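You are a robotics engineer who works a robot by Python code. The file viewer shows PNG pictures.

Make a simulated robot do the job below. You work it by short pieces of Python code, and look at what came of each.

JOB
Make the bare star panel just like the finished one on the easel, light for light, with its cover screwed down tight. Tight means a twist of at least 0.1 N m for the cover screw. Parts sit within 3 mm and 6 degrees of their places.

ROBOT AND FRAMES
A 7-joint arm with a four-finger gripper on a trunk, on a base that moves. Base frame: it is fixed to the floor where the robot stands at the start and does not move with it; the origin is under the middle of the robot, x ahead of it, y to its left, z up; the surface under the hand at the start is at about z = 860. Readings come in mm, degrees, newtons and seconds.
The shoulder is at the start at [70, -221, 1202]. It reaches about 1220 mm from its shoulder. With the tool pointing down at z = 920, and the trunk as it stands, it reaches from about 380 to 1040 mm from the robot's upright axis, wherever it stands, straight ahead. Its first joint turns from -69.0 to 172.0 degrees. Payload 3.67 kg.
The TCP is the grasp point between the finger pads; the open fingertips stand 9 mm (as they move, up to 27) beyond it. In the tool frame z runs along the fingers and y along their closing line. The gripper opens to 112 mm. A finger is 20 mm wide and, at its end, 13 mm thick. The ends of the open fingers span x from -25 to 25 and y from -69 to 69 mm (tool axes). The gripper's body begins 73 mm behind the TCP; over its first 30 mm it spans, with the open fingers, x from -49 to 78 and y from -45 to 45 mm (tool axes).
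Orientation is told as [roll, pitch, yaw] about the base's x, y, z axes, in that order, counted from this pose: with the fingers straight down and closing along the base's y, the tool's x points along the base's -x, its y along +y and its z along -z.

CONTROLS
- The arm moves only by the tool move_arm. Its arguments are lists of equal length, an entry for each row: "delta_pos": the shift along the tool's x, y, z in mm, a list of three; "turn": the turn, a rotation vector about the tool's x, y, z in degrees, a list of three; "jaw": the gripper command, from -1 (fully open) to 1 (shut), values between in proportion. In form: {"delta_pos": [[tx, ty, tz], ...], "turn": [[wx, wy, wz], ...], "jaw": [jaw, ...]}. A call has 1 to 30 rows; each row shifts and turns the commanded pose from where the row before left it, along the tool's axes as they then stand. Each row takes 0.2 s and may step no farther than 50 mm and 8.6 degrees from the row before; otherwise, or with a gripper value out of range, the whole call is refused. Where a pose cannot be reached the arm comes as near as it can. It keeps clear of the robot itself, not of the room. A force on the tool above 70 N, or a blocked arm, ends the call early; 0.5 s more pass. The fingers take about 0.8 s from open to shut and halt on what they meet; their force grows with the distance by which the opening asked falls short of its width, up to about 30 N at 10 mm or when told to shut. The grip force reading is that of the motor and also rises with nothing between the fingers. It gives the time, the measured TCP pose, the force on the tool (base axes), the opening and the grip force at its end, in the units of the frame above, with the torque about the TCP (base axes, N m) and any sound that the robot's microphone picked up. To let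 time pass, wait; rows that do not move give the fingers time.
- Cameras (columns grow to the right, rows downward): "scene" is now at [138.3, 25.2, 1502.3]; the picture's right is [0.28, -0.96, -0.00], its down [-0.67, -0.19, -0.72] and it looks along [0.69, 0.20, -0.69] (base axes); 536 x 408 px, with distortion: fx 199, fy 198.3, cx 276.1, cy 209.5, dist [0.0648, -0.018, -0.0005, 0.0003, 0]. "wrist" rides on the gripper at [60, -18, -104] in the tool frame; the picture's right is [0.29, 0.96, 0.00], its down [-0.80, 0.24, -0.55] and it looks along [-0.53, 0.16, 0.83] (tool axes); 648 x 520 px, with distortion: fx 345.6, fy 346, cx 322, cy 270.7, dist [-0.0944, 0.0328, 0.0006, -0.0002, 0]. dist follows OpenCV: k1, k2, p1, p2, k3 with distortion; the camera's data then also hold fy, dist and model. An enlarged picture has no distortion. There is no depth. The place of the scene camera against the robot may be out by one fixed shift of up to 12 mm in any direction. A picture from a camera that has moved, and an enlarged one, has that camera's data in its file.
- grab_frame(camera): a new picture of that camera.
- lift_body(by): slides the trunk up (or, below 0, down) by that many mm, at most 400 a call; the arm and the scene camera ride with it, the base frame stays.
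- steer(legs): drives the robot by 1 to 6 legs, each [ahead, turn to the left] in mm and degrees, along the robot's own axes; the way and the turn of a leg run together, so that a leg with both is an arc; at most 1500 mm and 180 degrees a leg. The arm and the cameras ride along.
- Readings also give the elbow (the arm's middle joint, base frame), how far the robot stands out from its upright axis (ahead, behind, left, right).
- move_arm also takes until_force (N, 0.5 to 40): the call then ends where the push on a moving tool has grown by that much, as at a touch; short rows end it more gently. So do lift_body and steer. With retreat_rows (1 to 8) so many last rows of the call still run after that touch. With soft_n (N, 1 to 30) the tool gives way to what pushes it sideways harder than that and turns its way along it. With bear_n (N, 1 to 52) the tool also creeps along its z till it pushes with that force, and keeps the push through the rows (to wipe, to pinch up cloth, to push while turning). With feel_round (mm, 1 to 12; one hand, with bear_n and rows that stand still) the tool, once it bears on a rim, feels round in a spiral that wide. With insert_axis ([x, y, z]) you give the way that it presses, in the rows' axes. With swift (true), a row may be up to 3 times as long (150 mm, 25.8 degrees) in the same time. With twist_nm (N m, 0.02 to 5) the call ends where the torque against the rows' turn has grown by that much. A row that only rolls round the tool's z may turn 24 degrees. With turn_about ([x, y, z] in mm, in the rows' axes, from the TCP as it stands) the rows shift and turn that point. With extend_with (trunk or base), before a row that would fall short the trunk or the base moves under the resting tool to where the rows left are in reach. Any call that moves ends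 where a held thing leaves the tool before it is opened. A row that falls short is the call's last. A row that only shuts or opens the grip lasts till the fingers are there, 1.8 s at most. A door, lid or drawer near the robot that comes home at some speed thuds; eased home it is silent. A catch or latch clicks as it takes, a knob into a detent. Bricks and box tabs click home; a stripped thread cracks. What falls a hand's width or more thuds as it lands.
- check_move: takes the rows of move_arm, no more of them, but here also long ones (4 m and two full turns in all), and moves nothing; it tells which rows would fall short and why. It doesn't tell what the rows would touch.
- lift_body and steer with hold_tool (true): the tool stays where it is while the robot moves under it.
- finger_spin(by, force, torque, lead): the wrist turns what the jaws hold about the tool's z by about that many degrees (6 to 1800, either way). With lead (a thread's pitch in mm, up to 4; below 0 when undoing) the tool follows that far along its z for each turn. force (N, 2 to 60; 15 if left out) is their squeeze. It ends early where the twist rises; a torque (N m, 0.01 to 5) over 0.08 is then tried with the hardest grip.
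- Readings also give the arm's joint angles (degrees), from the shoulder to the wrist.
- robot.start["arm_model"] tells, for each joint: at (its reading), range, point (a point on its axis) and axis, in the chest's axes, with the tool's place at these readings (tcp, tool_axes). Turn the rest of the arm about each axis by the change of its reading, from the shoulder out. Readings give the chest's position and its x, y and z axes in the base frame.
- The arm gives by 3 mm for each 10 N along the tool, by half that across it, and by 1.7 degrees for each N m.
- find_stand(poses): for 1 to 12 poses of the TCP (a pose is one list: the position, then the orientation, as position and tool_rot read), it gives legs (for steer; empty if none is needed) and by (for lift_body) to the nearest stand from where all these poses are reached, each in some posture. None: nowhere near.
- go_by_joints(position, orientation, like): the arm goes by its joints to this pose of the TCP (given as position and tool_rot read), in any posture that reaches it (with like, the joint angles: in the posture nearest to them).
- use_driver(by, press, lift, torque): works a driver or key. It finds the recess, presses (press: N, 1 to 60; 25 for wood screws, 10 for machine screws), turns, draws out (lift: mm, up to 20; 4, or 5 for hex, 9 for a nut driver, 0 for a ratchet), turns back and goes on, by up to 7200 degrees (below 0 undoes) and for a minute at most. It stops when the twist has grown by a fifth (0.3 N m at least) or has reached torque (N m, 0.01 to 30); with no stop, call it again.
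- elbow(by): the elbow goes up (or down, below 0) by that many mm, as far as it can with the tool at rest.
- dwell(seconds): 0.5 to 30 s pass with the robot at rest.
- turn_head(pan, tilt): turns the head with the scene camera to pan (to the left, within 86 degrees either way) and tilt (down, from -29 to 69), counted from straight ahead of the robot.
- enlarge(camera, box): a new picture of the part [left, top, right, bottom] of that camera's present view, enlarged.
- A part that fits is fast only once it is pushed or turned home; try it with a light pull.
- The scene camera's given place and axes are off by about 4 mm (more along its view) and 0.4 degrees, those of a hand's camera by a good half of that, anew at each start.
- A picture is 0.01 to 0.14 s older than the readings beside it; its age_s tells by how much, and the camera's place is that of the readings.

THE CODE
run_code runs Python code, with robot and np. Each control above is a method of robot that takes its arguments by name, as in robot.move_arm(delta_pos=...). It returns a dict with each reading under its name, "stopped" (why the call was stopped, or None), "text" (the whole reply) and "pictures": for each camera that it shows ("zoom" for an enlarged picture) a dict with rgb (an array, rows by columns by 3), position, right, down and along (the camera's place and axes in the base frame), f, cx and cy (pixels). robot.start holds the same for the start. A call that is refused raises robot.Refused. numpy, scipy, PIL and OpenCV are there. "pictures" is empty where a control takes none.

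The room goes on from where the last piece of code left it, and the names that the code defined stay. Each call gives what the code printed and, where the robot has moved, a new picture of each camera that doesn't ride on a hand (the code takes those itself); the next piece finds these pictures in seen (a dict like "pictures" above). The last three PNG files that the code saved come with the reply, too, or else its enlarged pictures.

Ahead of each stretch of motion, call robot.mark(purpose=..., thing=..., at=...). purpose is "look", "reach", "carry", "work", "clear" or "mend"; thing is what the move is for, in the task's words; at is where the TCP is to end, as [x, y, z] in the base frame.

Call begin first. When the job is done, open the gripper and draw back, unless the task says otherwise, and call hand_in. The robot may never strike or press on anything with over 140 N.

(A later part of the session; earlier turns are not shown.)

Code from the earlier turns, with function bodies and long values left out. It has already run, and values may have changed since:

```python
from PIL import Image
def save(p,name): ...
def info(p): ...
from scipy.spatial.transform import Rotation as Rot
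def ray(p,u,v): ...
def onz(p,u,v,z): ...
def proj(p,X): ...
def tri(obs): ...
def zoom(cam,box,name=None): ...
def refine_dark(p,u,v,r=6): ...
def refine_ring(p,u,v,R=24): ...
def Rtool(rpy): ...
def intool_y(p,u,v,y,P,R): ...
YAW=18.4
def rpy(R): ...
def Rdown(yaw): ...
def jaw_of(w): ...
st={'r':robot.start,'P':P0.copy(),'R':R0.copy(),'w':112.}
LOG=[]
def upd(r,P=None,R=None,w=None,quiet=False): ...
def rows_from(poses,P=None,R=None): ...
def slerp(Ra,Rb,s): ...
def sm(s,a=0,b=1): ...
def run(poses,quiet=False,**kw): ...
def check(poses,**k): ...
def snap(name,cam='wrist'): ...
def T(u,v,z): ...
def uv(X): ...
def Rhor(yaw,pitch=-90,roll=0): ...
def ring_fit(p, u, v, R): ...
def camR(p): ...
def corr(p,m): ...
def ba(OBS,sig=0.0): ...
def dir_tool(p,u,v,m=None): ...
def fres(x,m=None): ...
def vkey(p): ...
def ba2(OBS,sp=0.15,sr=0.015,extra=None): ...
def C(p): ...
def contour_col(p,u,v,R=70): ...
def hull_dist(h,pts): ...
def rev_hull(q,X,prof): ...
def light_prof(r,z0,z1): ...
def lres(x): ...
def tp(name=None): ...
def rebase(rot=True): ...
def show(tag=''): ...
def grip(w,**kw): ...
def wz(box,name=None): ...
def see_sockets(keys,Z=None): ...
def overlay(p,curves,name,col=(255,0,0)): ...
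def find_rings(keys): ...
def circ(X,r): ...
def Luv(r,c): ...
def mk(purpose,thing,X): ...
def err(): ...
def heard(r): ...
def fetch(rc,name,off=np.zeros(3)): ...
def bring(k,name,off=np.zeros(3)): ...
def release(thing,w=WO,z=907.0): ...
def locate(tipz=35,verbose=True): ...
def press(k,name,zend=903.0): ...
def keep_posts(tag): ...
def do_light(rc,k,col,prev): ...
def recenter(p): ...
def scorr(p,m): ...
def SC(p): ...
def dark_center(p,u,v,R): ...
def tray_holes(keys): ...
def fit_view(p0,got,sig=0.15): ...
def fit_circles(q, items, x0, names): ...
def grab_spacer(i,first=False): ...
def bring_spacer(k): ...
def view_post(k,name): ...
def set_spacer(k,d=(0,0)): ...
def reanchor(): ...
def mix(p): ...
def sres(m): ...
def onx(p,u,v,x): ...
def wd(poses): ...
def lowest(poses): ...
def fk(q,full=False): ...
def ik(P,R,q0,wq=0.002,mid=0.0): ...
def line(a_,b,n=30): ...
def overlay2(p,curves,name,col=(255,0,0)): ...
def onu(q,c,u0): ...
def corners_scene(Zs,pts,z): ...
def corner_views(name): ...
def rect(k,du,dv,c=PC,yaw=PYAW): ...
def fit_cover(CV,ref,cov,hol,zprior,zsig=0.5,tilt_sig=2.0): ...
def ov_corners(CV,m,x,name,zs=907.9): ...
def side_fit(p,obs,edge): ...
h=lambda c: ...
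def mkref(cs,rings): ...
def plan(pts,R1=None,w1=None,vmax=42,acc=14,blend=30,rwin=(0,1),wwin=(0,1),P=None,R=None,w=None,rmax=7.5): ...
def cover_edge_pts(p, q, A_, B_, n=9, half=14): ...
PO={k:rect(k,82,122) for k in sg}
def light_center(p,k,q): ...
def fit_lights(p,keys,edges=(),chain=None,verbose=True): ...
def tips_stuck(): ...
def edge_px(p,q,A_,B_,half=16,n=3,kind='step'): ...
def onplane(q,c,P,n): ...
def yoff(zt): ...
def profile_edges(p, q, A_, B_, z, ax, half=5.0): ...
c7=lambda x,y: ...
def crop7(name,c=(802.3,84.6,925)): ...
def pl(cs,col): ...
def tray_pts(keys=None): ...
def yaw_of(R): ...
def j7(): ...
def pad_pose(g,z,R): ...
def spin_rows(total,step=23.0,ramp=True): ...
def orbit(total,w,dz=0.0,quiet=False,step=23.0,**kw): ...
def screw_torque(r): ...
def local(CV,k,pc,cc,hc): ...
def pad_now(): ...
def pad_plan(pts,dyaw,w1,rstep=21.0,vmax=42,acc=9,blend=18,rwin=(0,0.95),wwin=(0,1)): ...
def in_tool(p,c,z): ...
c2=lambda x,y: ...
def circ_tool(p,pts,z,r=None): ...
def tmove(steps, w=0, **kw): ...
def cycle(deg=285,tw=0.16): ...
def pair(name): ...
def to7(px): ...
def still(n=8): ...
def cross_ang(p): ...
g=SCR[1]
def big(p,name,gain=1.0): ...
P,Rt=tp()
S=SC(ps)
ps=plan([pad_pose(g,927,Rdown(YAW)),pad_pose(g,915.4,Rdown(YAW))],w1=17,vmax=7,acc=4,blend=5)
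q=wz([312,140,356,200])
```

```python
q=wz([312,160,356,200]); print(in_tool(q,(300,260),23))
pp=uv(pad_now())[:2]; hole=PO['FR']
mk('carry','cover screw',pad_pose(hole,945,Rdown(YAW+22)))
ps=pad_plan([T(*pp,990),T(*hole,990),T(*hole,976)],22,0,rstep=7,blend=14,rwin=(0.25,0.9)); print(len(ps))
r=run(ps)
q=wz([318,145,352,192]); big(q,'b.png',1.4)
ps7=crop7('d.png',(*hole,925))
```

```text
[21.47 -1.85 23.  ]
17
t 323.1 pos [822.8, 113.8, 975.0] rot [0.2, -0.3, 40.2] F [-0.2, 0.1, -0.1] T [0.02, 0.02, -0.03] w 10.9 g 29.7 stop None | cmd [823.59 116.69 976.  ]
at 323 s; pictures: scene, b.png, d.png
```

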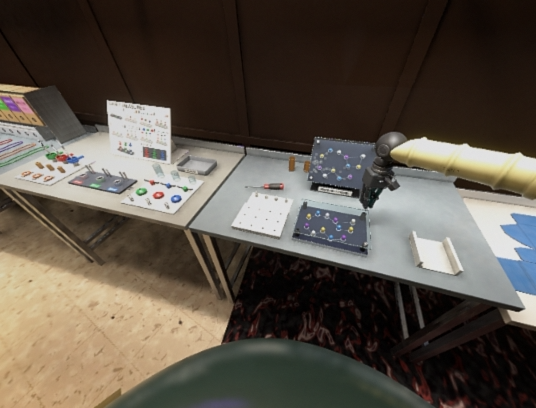

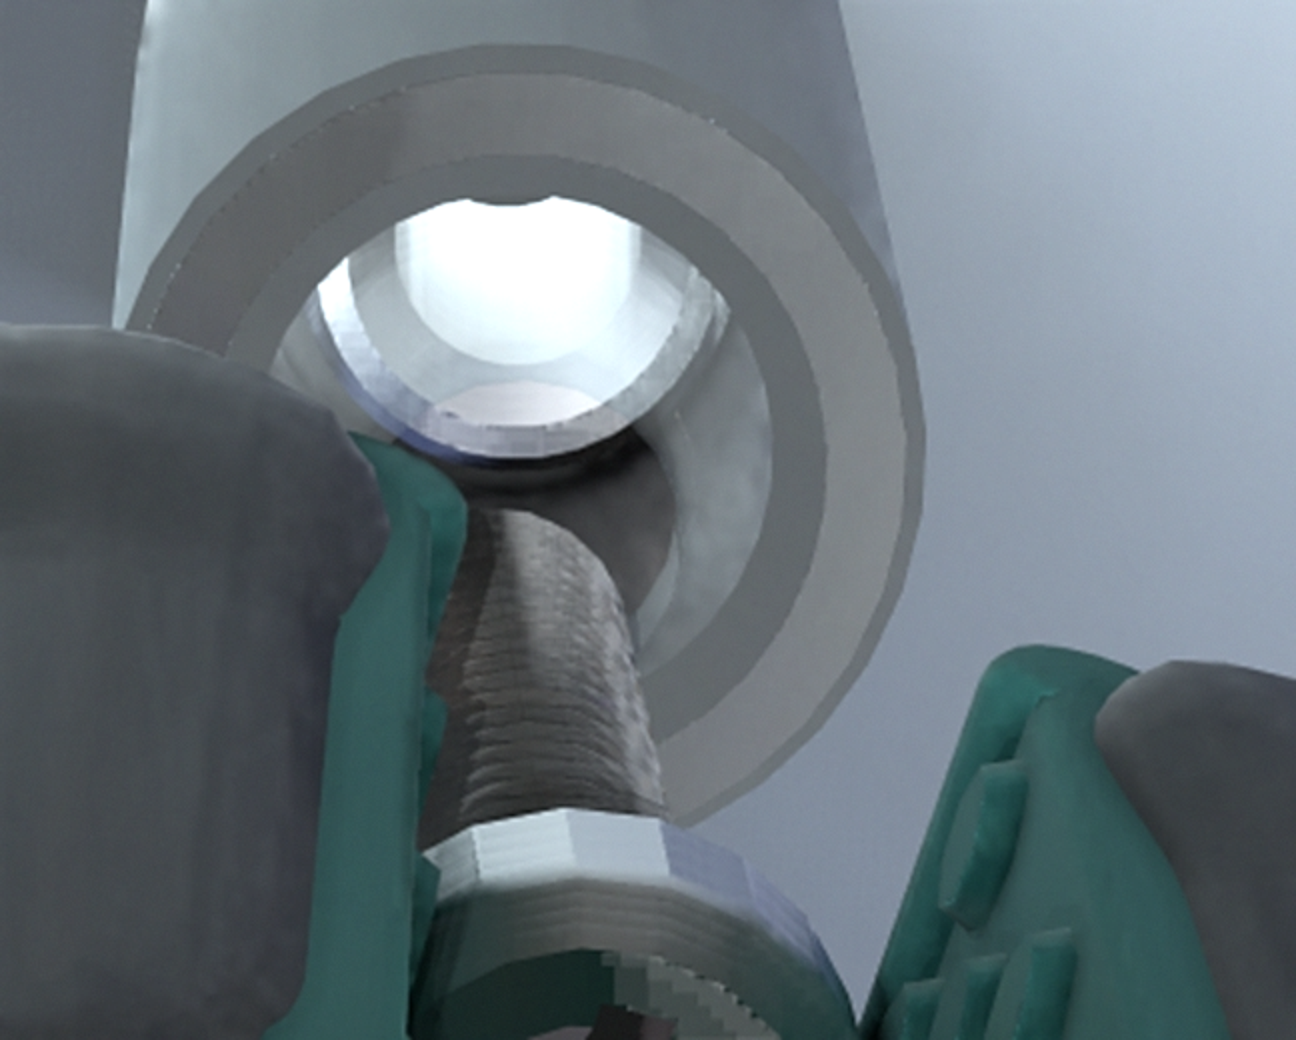

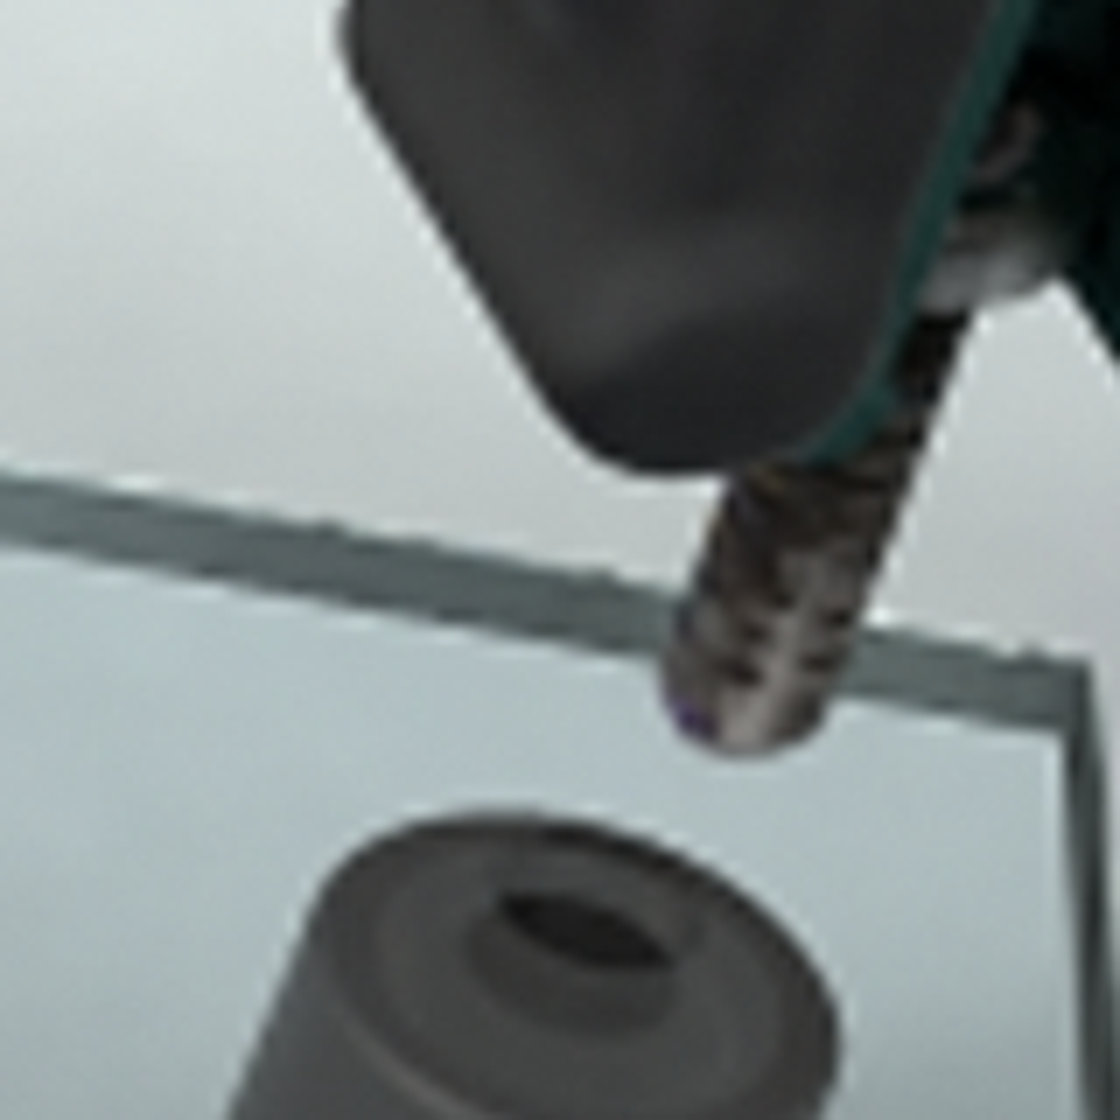

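```python
print('tip',circ_tool(q,[c2(505,510),c2(560,528),c2(605,570),c2(465,515)],54.3,r=2.9))
print('head',circ_tool(q,[c2(570,810),c2(665,822),c2(470,827),c2(750,862),c2(810,920)],27.0,r=5.35))
print('post',circ_tool(q,[c2(520,458),c2(320,290),c2(718,305),c2(380,405),c2(655,415)],84.7))
print('post hole',circ_tool(q,[c2(520,364),c2(398,255),c2(640,260),c2(440,335),c2(600,335)],85.5))
print('spacer',circ_tool(q,[c2(925,440),c2(530,43),c2(135,310),c2(760,785),c2(800,145),c2(270,135)],67))
for z in (62.5,66.5): print('cover hole',z,circ_tool(q,[c2(430,410),c2(530,380),c2(620,410),c2(678,520),c2(660,450)],z))
Image.fromarray(np.clip((q['rgb'][150:380,150:380].astype(float)-40)*2.2,0,255).astype(np.uint8)).resize((920,920),Image.BICUBIC).save('c.png')
```

```text
tip [13.8  -0.66]
head [14.45  0.31]
post [14.28  0.44  5.18]
post hole [14.41  0.36  3.11]
spacer [14.11  0.07  9.55]
cover hole 62.5 [13.9   0.17  3.55]
cover hole 66.5 [12.76  0.62  3.63]
at 323 s; pictures: c.png
```

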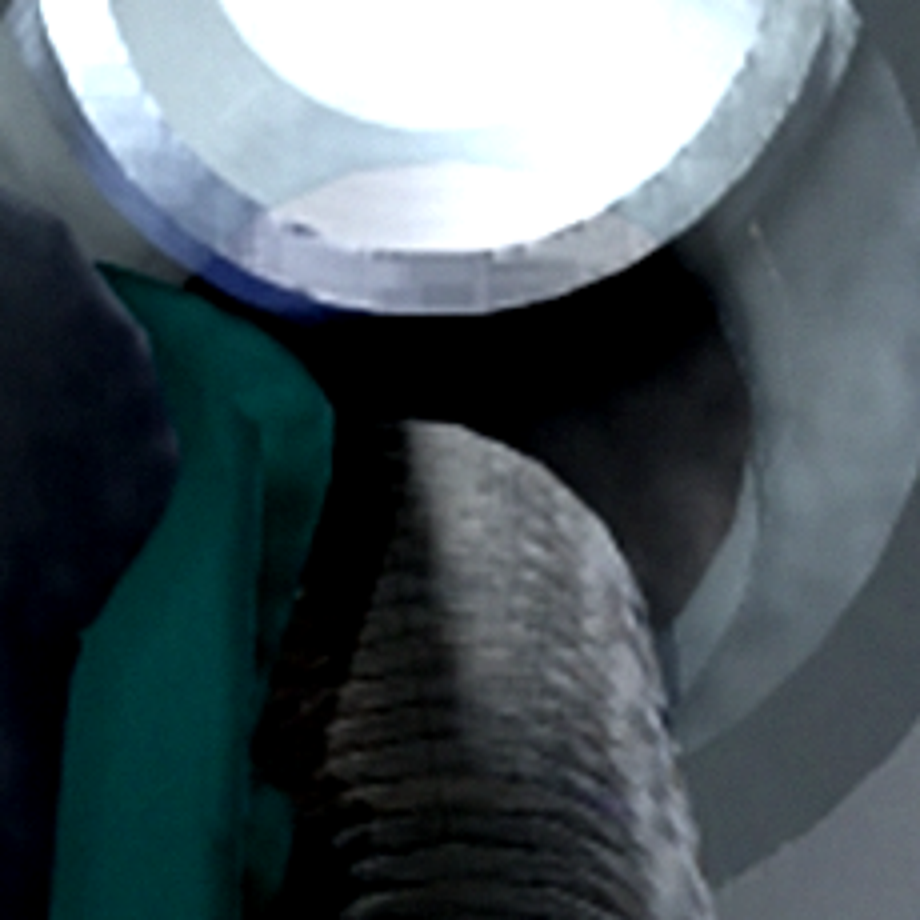

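```python
steps=[[0.15,0.7,3],[0.15,0.8,6.5],[0.2,0.8,10],[0.3,0.85,14],[0.4,0.9,18.5],[0.45,0.9,23],[0.5,0.9,27],[0.5,0.9,29.5],[0.5,0.9,31],[0.5,0.9,31],[0.5,0.9,31]]
r=tmove(steps,until_force=6); print(r.get('mean force'),heard(r))
q=wz([308,155,358,205]); big(q,'b.png',1.4)
```

```text
t 325.4 pos [822.9, 114.5, 945.7] rot [0.1, -0.3, 40.2] F [0.6, -0.2, -0.5] T [-0.01, -0.04, 0.02] w 10.9 g 29.6 stop None | cmd [822.63 117.06 945.  ]
[0.67, -1.12, 0.1] []
at 325 s; pictures: scene, b.png
```

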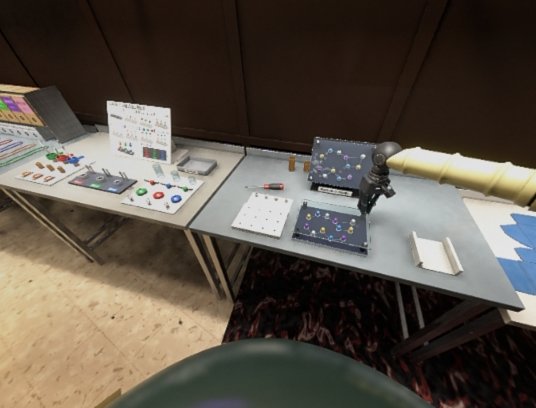

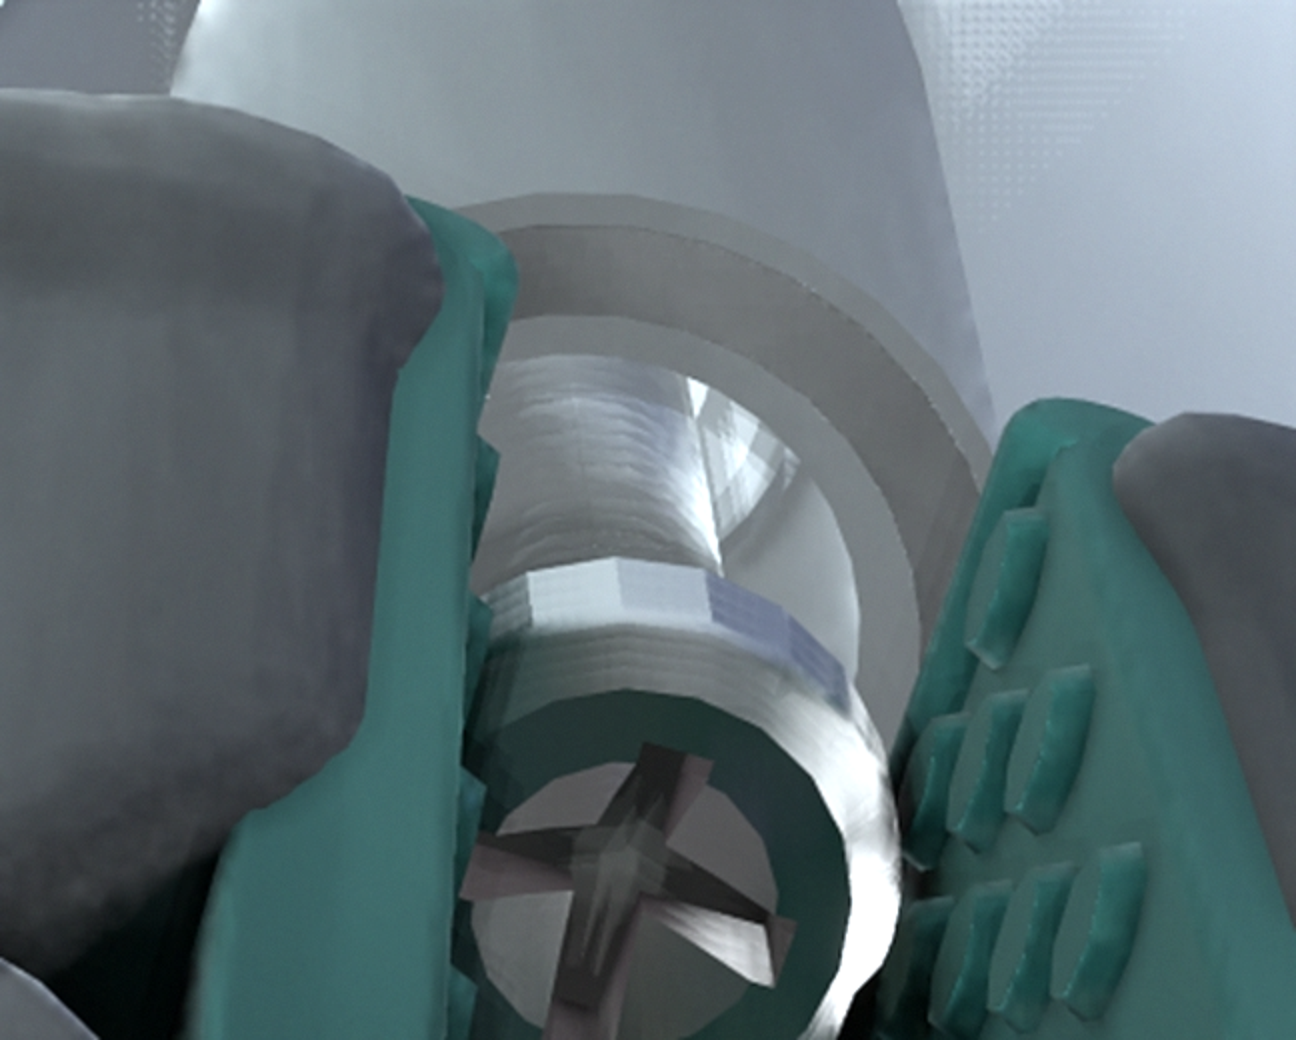

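```python
print('head',circ_tool(q,[c2(615,557),c2(708,570),c2(527,572),c2(790,615),c2(848,680)],27.0,r=5.35))
for l in LOG[-48:]:
    print(l['time_s'],uv(np.array(l['position'])).round(1),l['tool_rot'][2],l['wrist_force'],l.get('mean force'),l['gripper_width'],heard(l),(l['stopped'] or '')[:30])
```

```text
head [14.35  0.24]
229.5 [818.6  85.  944.6] 9.5 [-0.5, -0.3, 0.5] None 10.7 [] 
232.5 [798.6 101.7 944.7] 129.4 [0.9, -0.5, 1.2] None 10.7 [] 
233.2 [799.1 101.9 943.4] 129.4 [0.3, -0.1, 0.3] [0.78, -0.08, 0.31] 20.2 [] 
236.6 [851.6 233.2 933.5] 18.5 [-0.2, 0.0, -1.1] None 20.2 [] 
237.8 [852.4 231.1 915.9] 18.5 [0.2, 0.6, 0.1] None 20.2 [] 
238.4 [852.2 232.3 915.4] 18.2 [0.6, 0.0, -1.0] [-0.25, 0.07, 0.01] 10.4 [] 
242.3 [ 654.9 -154.8  975.5] 40.5 [0.6, 0.5, 0.1] None 10.4 [] 
243.1 [ 655.3 -152.5  968.8] 40.5 [-0.3, 0.1, -0.8] None 10.4 [] 
245.2 [ 654.7 -148.5  948.3] 40.5 [0.0, -0.6, -0.3] None 10.4 [] 
245.9 [ 654.2 -149.4  944.9] 40.5 [-0.9, 0.4, -0.2] None 10.4 [] 
249.1 [ 637.7 -139.2  943.4] 115.0 [-1.5, 3.4, -2.9] None 10.4 [] 
250.3 [ 638.  -140.5  947.4] 114.8 [0.2, 0.1, 0.7] [-0.43, 0.27, -2.67] 19.0 [] 
253.6 [ 653.3 -149.6  943.1] 40.5 [0.1, 0.0, 0.3] None 19.0 [] 
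254.1 [ 653.4 -149.5  943.1] 40.4 [-1.8, -0.1, 0.7] [-0.58, 0.73, 0.31] 11.0 [] 
257.4 [ 637.7 -139.4  942.7] 115.4 [-1.5, 1.6, 0.7] None 11.0 [] 
258.1 [ 638.1 -140.5  944.9] 115.2 [0.1, 0.3, 0.3] [-0.3, 0.8, -2.03] 18.9 [] 
261.3 [ 653.4 -150.3  943. ] 40.6 [-0.7, -0.9, 0.0] None 18.9 [] 
261.9 [ 653.7 -150.4  942.7] 40.5 [0.0, -0.4, 1.7] [-0.31, 0.08, 0.5] 10.4 [] 
265.2 [ 637.4 -139.2  942.8] 115.5 [-1.4, -0.7, 1.1] None 10.4 [] 
265.7 [ 637.9 -140.7  944.1] 115.2 [0.0, -0.1, -0.4] [-0.51, 0.23, -0.49] 19.4 [] 
269.0 [ 653.7 -149.8  942.9] 40.5 [-0.6, -0.6, 0.3] None 19.4 [] 
269.5 [ 653.7 -149.3  942.6] 40.6 [-0.3, -0.2, 1.2] [0.34, -0.41, 0.2] 10.7 [] 
272.8 [ 637.7 -140.   943.3] 115.3 [-3.2, 1.0, -0.6] None 10.7 [] 
273.3 [ 636.8 -140.1  944. ] 115.2 [-0.1, 0.3, -0.9] [-0.96, 0.18, -0.8] 19.4 [] 
276.6 [ 654.  -149.3  944. ] 40.5 [-0.7, 0.2, -0.6] None 19.4 [] 
277.5 [ 654.4 -150.3  943.1] 40.5 [0.6, -1.3, 0.4] [0.23, -0.39, -0.03] 10.9 [] 
280.9 [ 637.3 -140.3  942.5] 115.2 [0.9, -3.1, 0.3] None 10.9 [] 
281.6 [ 636.6 -139.5  944.8] 115.1 [0.2, 0.0, 0.3] [0.34, -0.93, -0.45] 19.3 [] 
284.7 [ 654.1 -148.3  942.8] 40.4 [0.2, -0.4, 0.4] None 19.3 [] 
285.6 [ 653.4 -148.7  945.4] 40.4 [-0.3, -2.2, 3.2] [0.51, -1.12, 1.17] 0.2 [] 
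286.4 [ 653.1 -149.8  942.8] 40.6 [-0.4, 0.4, -0.8] [-0.08, -0.12, 1.26] 18.6 [] 
287.5 [ 654.1 -149.8  942.7] 40.6 [-0.2, 0.9, 2.6] [-0.04, 0.65, 2.75] 18.6 [] 
289.5 [ 654.9 -148.6  942.5] 40.4 [1.0, -1.5, 4.6] [-0.02, -0.73, 3.13] 10.3 [] 
290.2 [ 654.9 -148.6  942.5] 40.4 [1.3, -2.7, 1.1] [0.98, -1.65, 0.96] 10.3 [] 
296.5 [ 637.6 -138.   942.1] 115.4 [1.6, 2.1, 1.7] None 10.3 [] 
300.8 [ 641.7 -138.4  942.9] 99.4 [2.8, -0.8, 0.5] None 10.7 [] 
301.3 [ 640.9 -138.9  942.9] 99.4 [-1.2, 1.1, 1.3] [0.95, -0.29, 1.74] 16.5 [] 
303.3 [ 624.1 -163.6  942.1] -130.6 [-0.4, -0.1, 0.4] None 16.5 [] 
305.1 [ 624.4 -165.   941.8] -130.8 [1.4, -2.7, 1.2] [0.78, -1.95, 1.03] 10.2 [] 
307.0 [ 623.3 -162.4  942.3] -141.7 [-0.6, -0.7, -4.0] None 10.2 [] stopped in row 4: the torque g
307.7 [ 623.3 -162.4  942.2] -141.7 [-1.3, -3.2, 0.0] [-0.15, -1.46, -3.44] 10.2 [] 
311.2 [ 622.6 -150.7  941.9] -177.6 [-0.4, 0.9, -2.1] None 10.2 [] 
311.7 [ 622.1 -151.4  942.7] -177.7 [0.0, -0.3, -0.9] [0.12, 0.52, -0.87] 19.6 [] 
316.5 [853.  281.6 936.6] 18.2 [-0.2, -0.1, 0.7] None 19.6 [] 
318.4 [853.3 281.9 916. ] 18.2 [0.1, 0.8, 0.2] None 17.2 [] 
319.2 [852.2 281.2 917.5] 18.2 [-0.4, -0.5, 0.3] [0.07, 0.24, 0.53] 10.9 [] 
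323.1 [ 816.7 -151.7  975. ] 40.2 [-0.2, 0.1, -0.1] None 10.9 [] 
325.4 [ 817.  -151.1  945.7] 40.2 [0.6, -0.2, -0.5] [0.67, -1.12, 0.1] 10.9 []
at 325 s; pictures: none, as the robot has not moved
```

```python
OFFX=14.3
mk('work','cover screw',st['P'])
st['Vopen']=st['Va']=wz([290,130,380,230])
r=orbit(285,0,dz=0.9,swift=True,twist_nm=0.15); print(heard(r),r['joint angles'][6],screw_torque(r))
st['Vb']=wz([290,130,380,230]); pair('c.png')
```

```text
t 327.9 pos [800.8, 96.2, 941.7] rot [0.0, -0.2, -139.6] F [-0.6, -2.0, -6.4] T [-0.03, 0.02, -0.1] w 10.9 g 29.7 stop stopped in row 10: the torque grew by the amount asked; the commanded pose is now the measured one | cmd [800.8  96.2 941.7]
[] 32.9 -0.08378097196804209
at 328 s; pictures: scene, c.png
```

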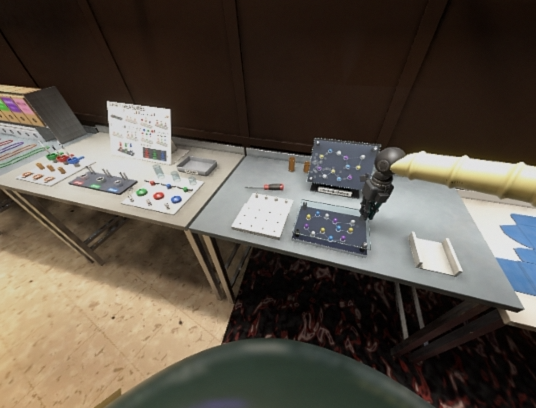

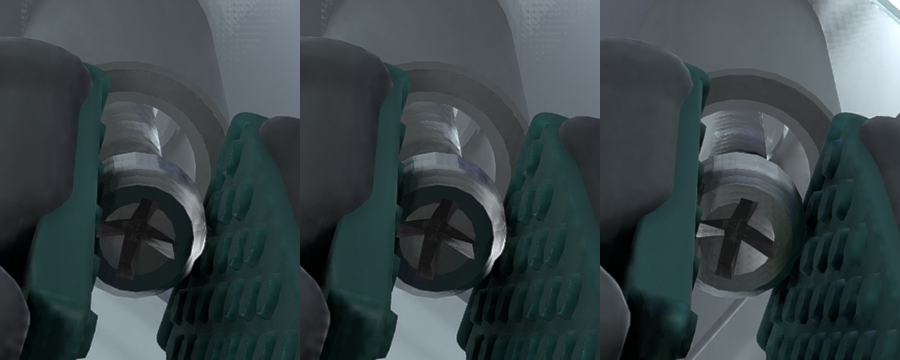

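```python
reanchor()
r=tmove([[0,0,2.4],[0,0,2.4],[0,0,2.4]]); print(r['mean force'])
st['Va']=wz([290,130,380,230])
r=orbit(115,0,dz=0.4,swift=True,twist_nm=0.15); print(heard(r),r['joint angles'][6],screw_torque(r))
st['Vb']=wz([290,130,380,230]); pair('c.png')
```

```text
t 328.5 pos [800.8, 96.1, 941.6] rot [0.0, -0.1, -139.5] F [0.1, -0.8, -2.3] T [-0.04, 0.03, -0.04] w 10.9 g 29.7 stop None | cmd [799.83  96.29 939.42]
[0.16, -1.87, -2.4]
t 329.7 pos [795.7, 106.5, 941.7] rot [-0.1, -0.1, 177.3] F [0.6, -0.5, -5.4] T [0.02, 0.0, 0.0] w 10.9 g 29.3 stop stopped in row 4: the torque grew by the amount asked; the commanded pose is now the measured one | cmd [795.7 106.5 941.7]
[] 76.5 0.006737878996499755
at 330 s; pictures: scene, c.png
```

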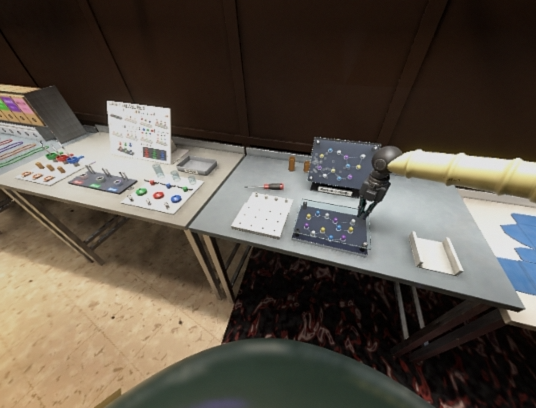

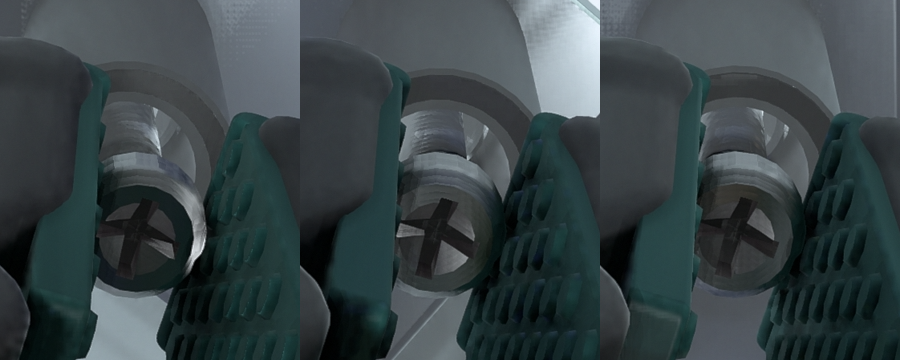

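```python
reanchor()
r=orbit(80,0,dz=3.4,swift=True,step=18); print(heard(r),r['joint angles'][6],screw_torque(r))
st['Vb']=wz([290,130,380,230])
r=run([(st['P'],st['R'],w_) for w_ in (17,17)]); print(r.get('mean force'))
st['Vopen']=wz([290,130,380,230]); pair('c.png')
q=wz([308,155,358,205]); big(q,'b.png',1.4)
```

```text
t 331.6 pos [809.5, 120.7, 942.6] rot [-0.1, -0.2, 97.6] F [2.6, 2.6, 1.2] T [-0.01, 0.02, 0.22] w 10.9 g 29.4 stop None | cmd [808.37 120.28 937.58]
[] 154.9 0.1782295681050036
t 332.3 pos [807.4, 119.1, 942.9] rot [-0.1, -0.1, 97.0] F [-0.3, 0.0, 2.4] T [-0.02, 0.05, -0.01] w 16.7 g 0.1 stop None | cmd [808.37 120.28 937.58]
[0.53, 1.25, 2.1]
at 332 s; pictures: scene, c.png, b.png
```

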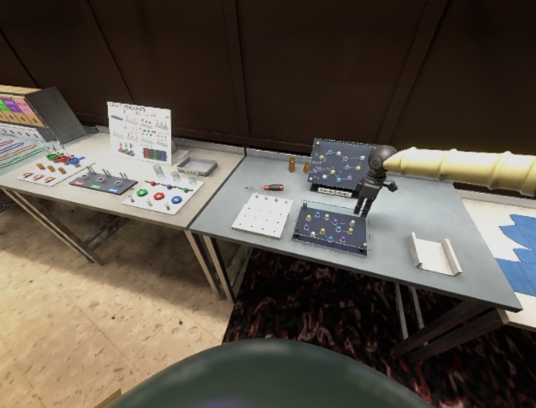

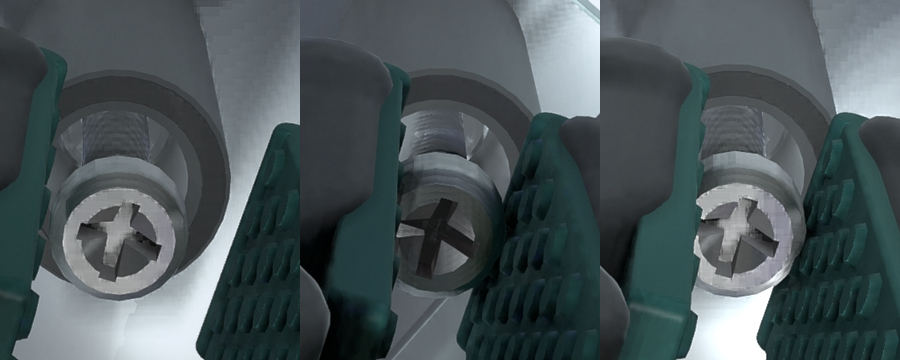

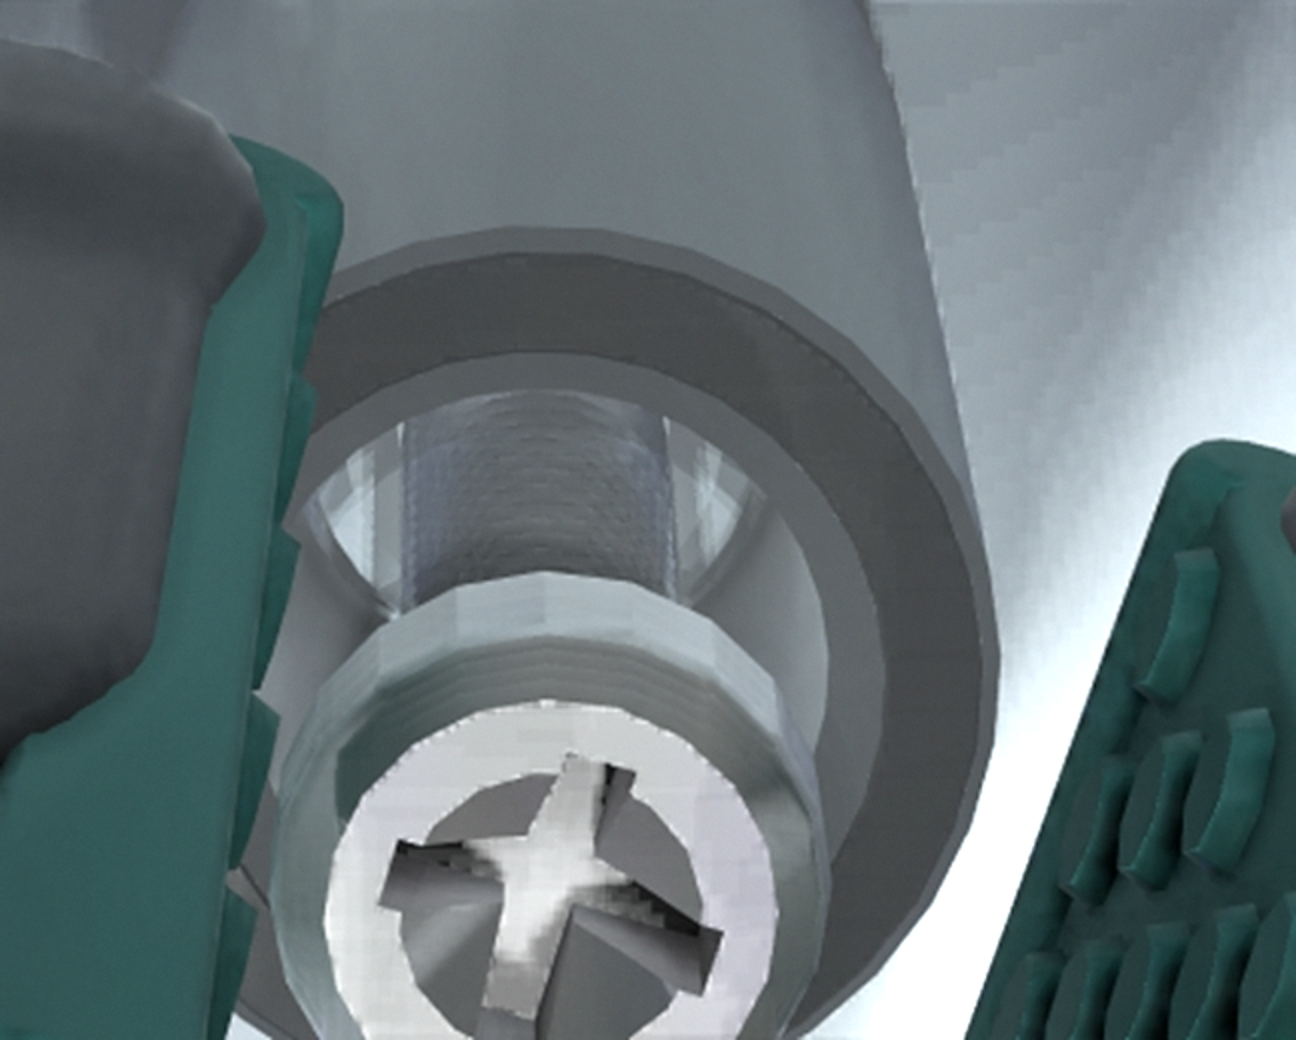

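```python
hd=in_tool(q,c2(551,912),22.3); print(hd)
OFFX=15.0
def orbit2(total,w,dp=(0,0,0),step=23.0,quiet=True,front=3):
    # orbit about the pad point, with a base-frame shift dp folded into the first rows
    a_=np.cumsum(spin_rows(total,step)); c0=pad_now(); R0=st['R'].copy(); out=[]
    for i,x in enumerate(a_):
        f=min(1,(i+1)/front) if front else x/total
        R_=R0@Rot.from_euler('z',x,degrees=True).as_matrix(); out.append((c0+np.array(dp)*f-R_[:,0]*OFFX,R_,w))
    return run(out,quiet=quiet,swift=True)
def cyc(dp=(0,0,0),deg=290,wg=4,dz=0.8):
    r=orbit2(-deg,17,dp,front=1); print(' back: F',r['wrist_force'],'z',r['position'][2],'j7',r['joint angles'][6],r['stopped'])
    st['Vopen']=wz([290,130,380,230])
    if r['stopped']: return r
    r=run([(st['P'],st['R'],w_) for w_ in (12,8,wg)],quiet=True); print(' grip: w',r['gripper_width'],'g',r['grasp_force'],'F',r['wrist_force'])
    if not 9<r['gripper_width']<12: r['stopped']='grip'; return r
    st['Va']=wz([290,130,380,230])
    r=orbit2(deg,wg,(0,0,-dz),front=0); st['Vb']=wz([290,130,380,230])
    print(' turn: yaw',r['tool_rot'][2],'z',r['position'][2],'F',r['wrist_force'],'T',r['torque'],'screw torque',round(screw_torque(r),3),'w',r['gripper_width'],heard(r),r['stopped'])
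    return r
dp=st['R']@np.array([hd[0]-OFFX,hd[1],0])+[0,0,1.9]
r=cyc(dp); pair('c.png')
```

```text
[13.88 -1.05 22.3 ]
 back: F [0.1, 0.3, -0.6] z 944.1 j7 -136.4 None
 grip: w 10.7 g 16.8 F [-0.2, -1.4, 0.3]
 turn: yaw 97.6 z 942.9 F [-0.4, 0.8, 0.8] T [0.0, -0.01, -0.01] screw torque -0.006 w 10.7 [] None
at 340 s; pictures: scene, c.png
```

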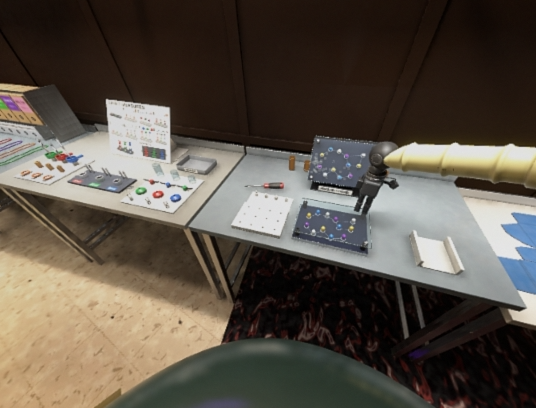

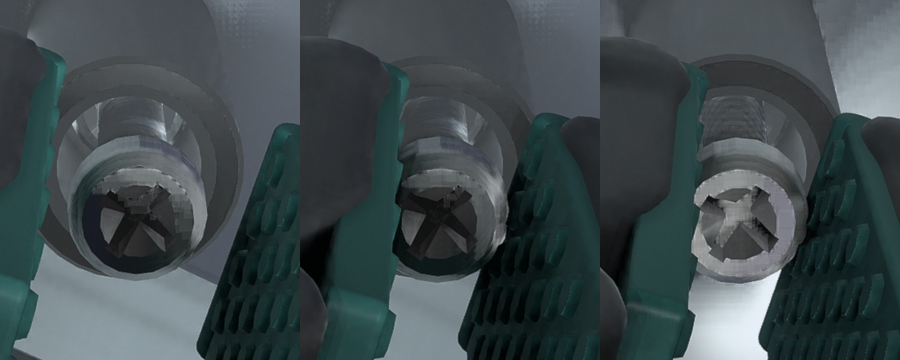

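```python
def cyc2(name=None,up=0.8,**k):
    r=grip(17,quiet=True); r=cyc((0,0,up),**k)
    return r,np.hstack([st[k_]['rgb'][120:480,170:470] for k_ in ('Vopen','Va','Vb')])
ims=[]
for i in range(2):
    r,im=cyc2(); ims.append(im)
    if r['stopped']: break
Image.fromarray(np.vstack(ims)).save('c.png')
```

```text
back: F [-0.1, 0.5, 0.6] z 942.5 j7 -136.4 None
 grip: w 10.8 g 16.0 F [0.3, -1.6, 1.1]
 turn: yaw 97.1 z 943.3 F [-2.1, -0.8, 4.1] T [-0.12, 0.03, -0.01] screw torque 0.023 w 10.7 [] None
 back: F [0.0, -1.0, 0.6] z 943.1 j7 -136.4 None
 grip: w 10.7 g 17.2 F [0.6, -2.4, 0.8]
 turn: yaw 97.3 z 942.8 F [-1.7, -2.1, 1.4] T [-0.1, 0.04, -0.05] screw torque -0.021 w 10.7 [] None
at 358 s; pictures: scene, c.png
```

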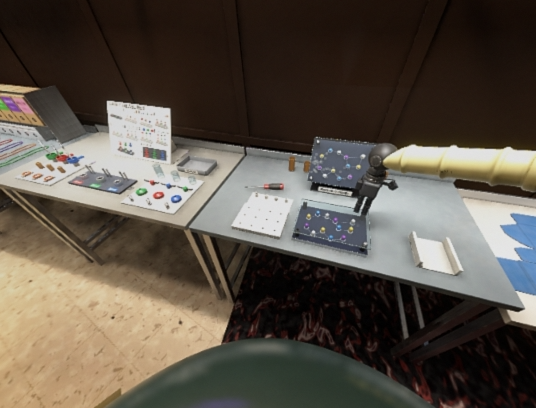

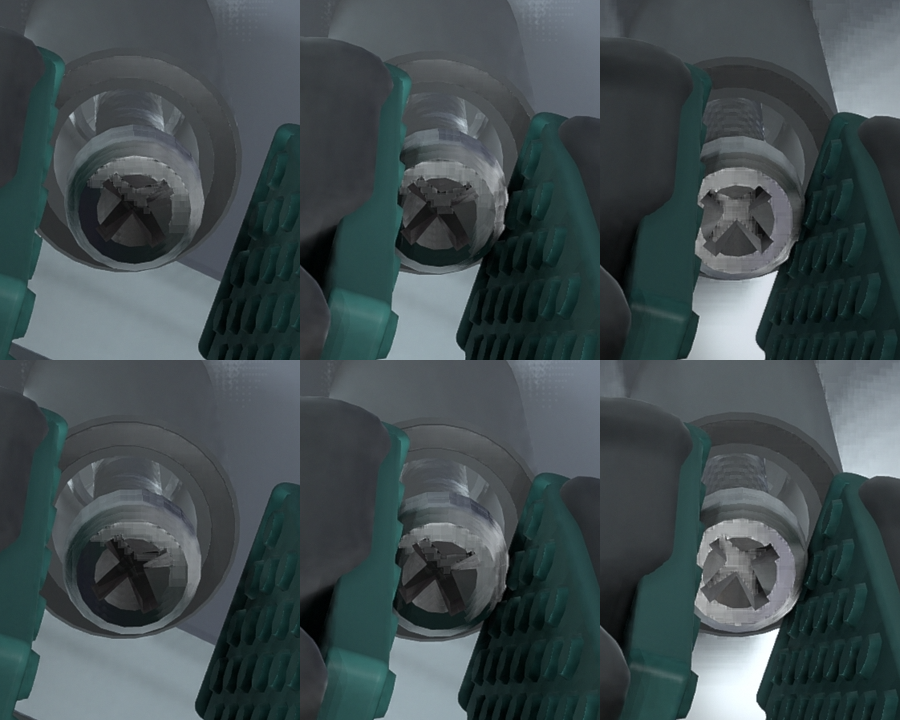

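```python
q1=q
r=grip(17)
q=wz([308,155,358,205])
def big2(ps,name,gain=1.4):
    im=np.hstack([np.clip(p['rgb'][90:520,120:440].astype(float)*gain,0,255).astype(np.uint8) for p in ps])
    Image.fromarray(im).resize((im.shape[1]*2,im.shape[0]*2),Image.BICUBIC).save(name)
big2([q1,q],'b.png')
ps7=crop7('d.png',(*hole,921))
```

```text
t 358.7 pos [808.1, 121.1, 943.2] rot [0.1, -0.1, 97.3] F [-1.6, -0.9, 1.7] T [-0.03, 0.01, -0.05] w 16.5 g 0.1 stop None | cmd [809.27 121.53 938.68]
at 359 s; pictures: scene, b.png, d.png
```

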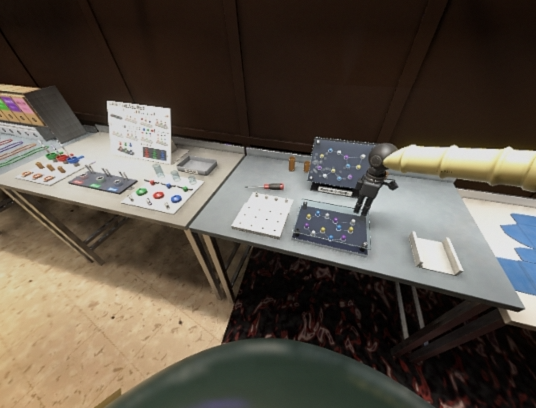

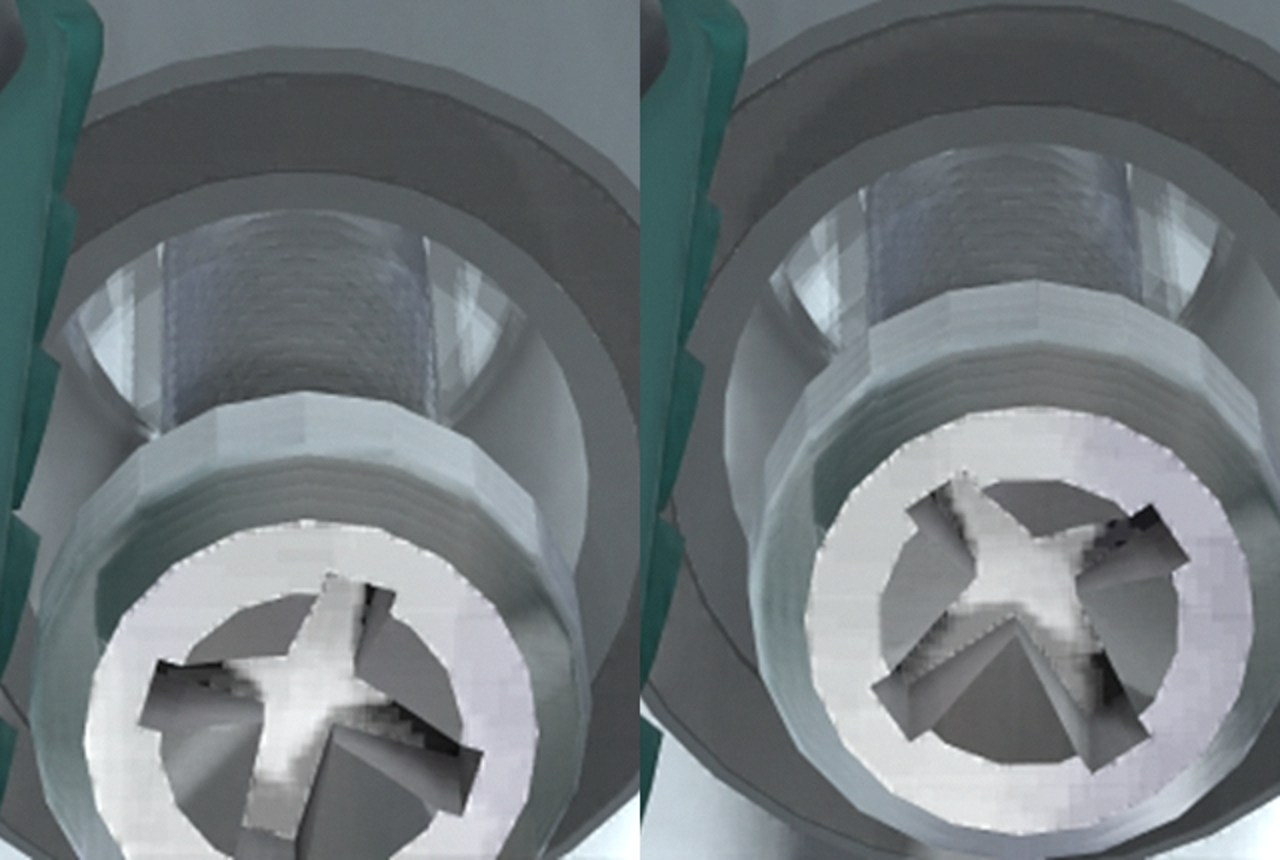

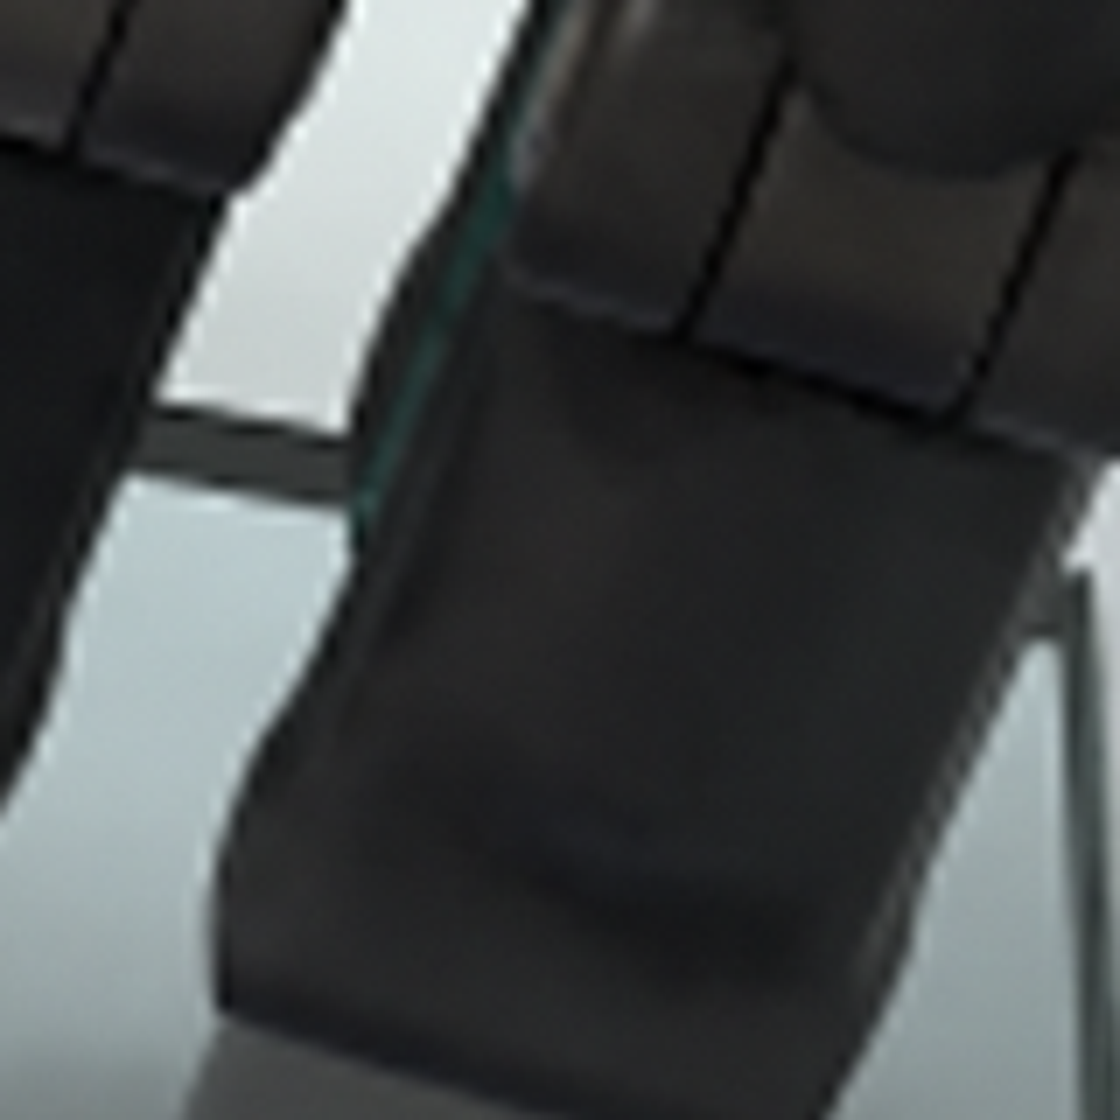

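```python
r=cyc((0,0,0.9)); pair('c.png')
q1=wz([308,155,358,205])
```

```text
back: F [-0.2, -0.8, 1.2] z 943.5 j7 -136.7 None
 grip: w 10.3 g 15.7 F [0.3, -2.5, -0.2]
 turn: yaw 97.3 z 942.9 F [1.3, 0.5, 2.4] T [-0.05, -0.01, 0.02] screw torque -0.0 w 10.3 [] None
at 366 s; pictures: scene, c.png
```

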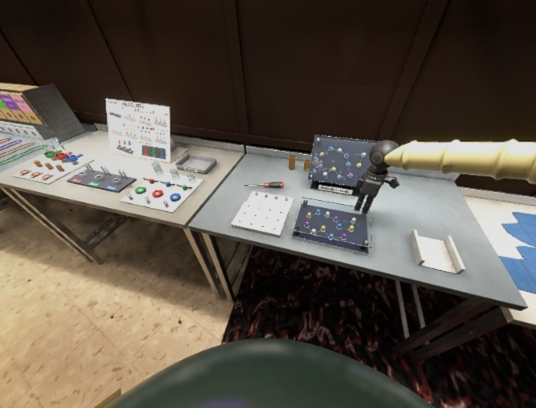

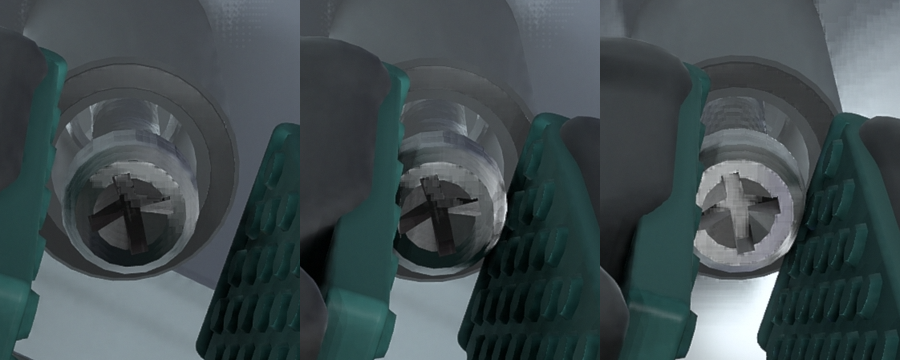

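```python
def cyc3(up=0.8,back=290,deg=150,wg=4,dz=0.4):
    r=grip(17,quiet=True)
    r=orbit2(-back,17,(0,0,up),front=1); print(' back: F',r['wrist_force'],'z',r['position'][2],'j7',r['joint angles'][6],r['stopped'])
    st['Vopen']=wz([290,130,380,230])
    r=run([(st['P'],st['R'],w_) for w_ in (12,8,wg)],quiet=True); print(' grip: w',r['gripper_width'],'g',r['grasp_force'],'F',r['wrist_force'])
    if not 9<r['gripper_width']<12: r['stopped']='grip'; return r
    return more(deg,wg,dz)
def more(deg,wg=4,dz=0.2):
    st['Va']=wz([290,130,380,230])
    r=orbit2(deg,wg,(0,0,-dz),front=0); st['Vb']=wz([290,130,380,230])
    print(' turn: yaw',r['tool_rot'][2],'z',r['position'][2],'F',r['wrist_force'],'T',r['torque'],'screw torque',round(screw_torque(r),3),'w',r['gripper_width'],heard(r),r['stopped'])
    return r
r=cyc3(up=0.7); pair('c.png')
```

```text
back: F [-0.2, 0.2, 1.6] z 943.3 j7 -136.4 None
 grip: w 10.7 g 15.6 F [1.4, -1.7, 0.6]
 turn: yaw -122.8 z 942.6 F [-0.4, -1.5, 1.4] T [-0.02, -0.02, -0.04] screw torque -0.033 w 10.4 [] None
at 374 s; pictures: scene, c.png
```

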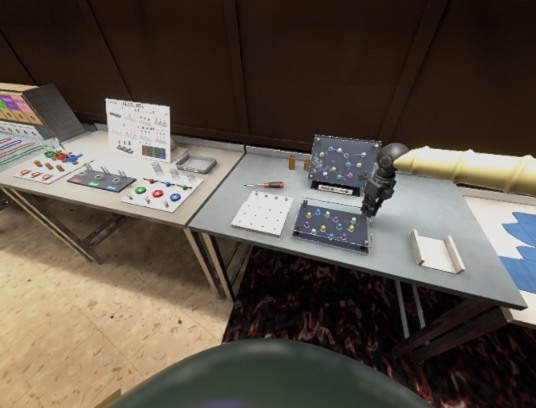

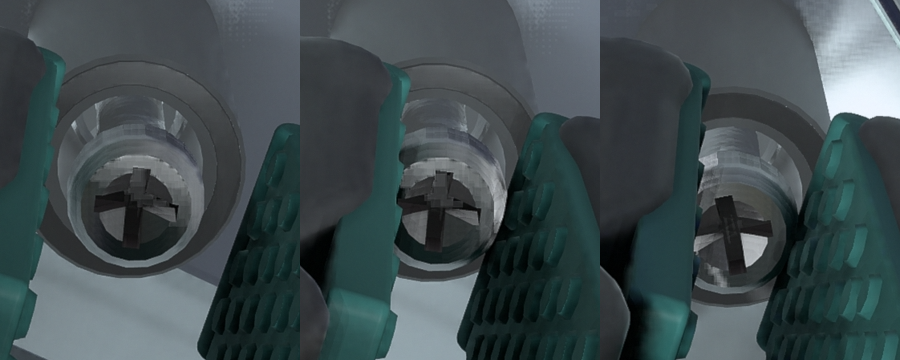

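```python
r=more(35,4,0.0); pair('c.png')
```

```text
turn: yaw -157.7 z 942.2 F [2.3, -2.9, 3.4] T [-0.03, -0.02, 0.05] screw torque 0.103 w 10.8 [] None
at 375 s; pictures: scene, c.png
```

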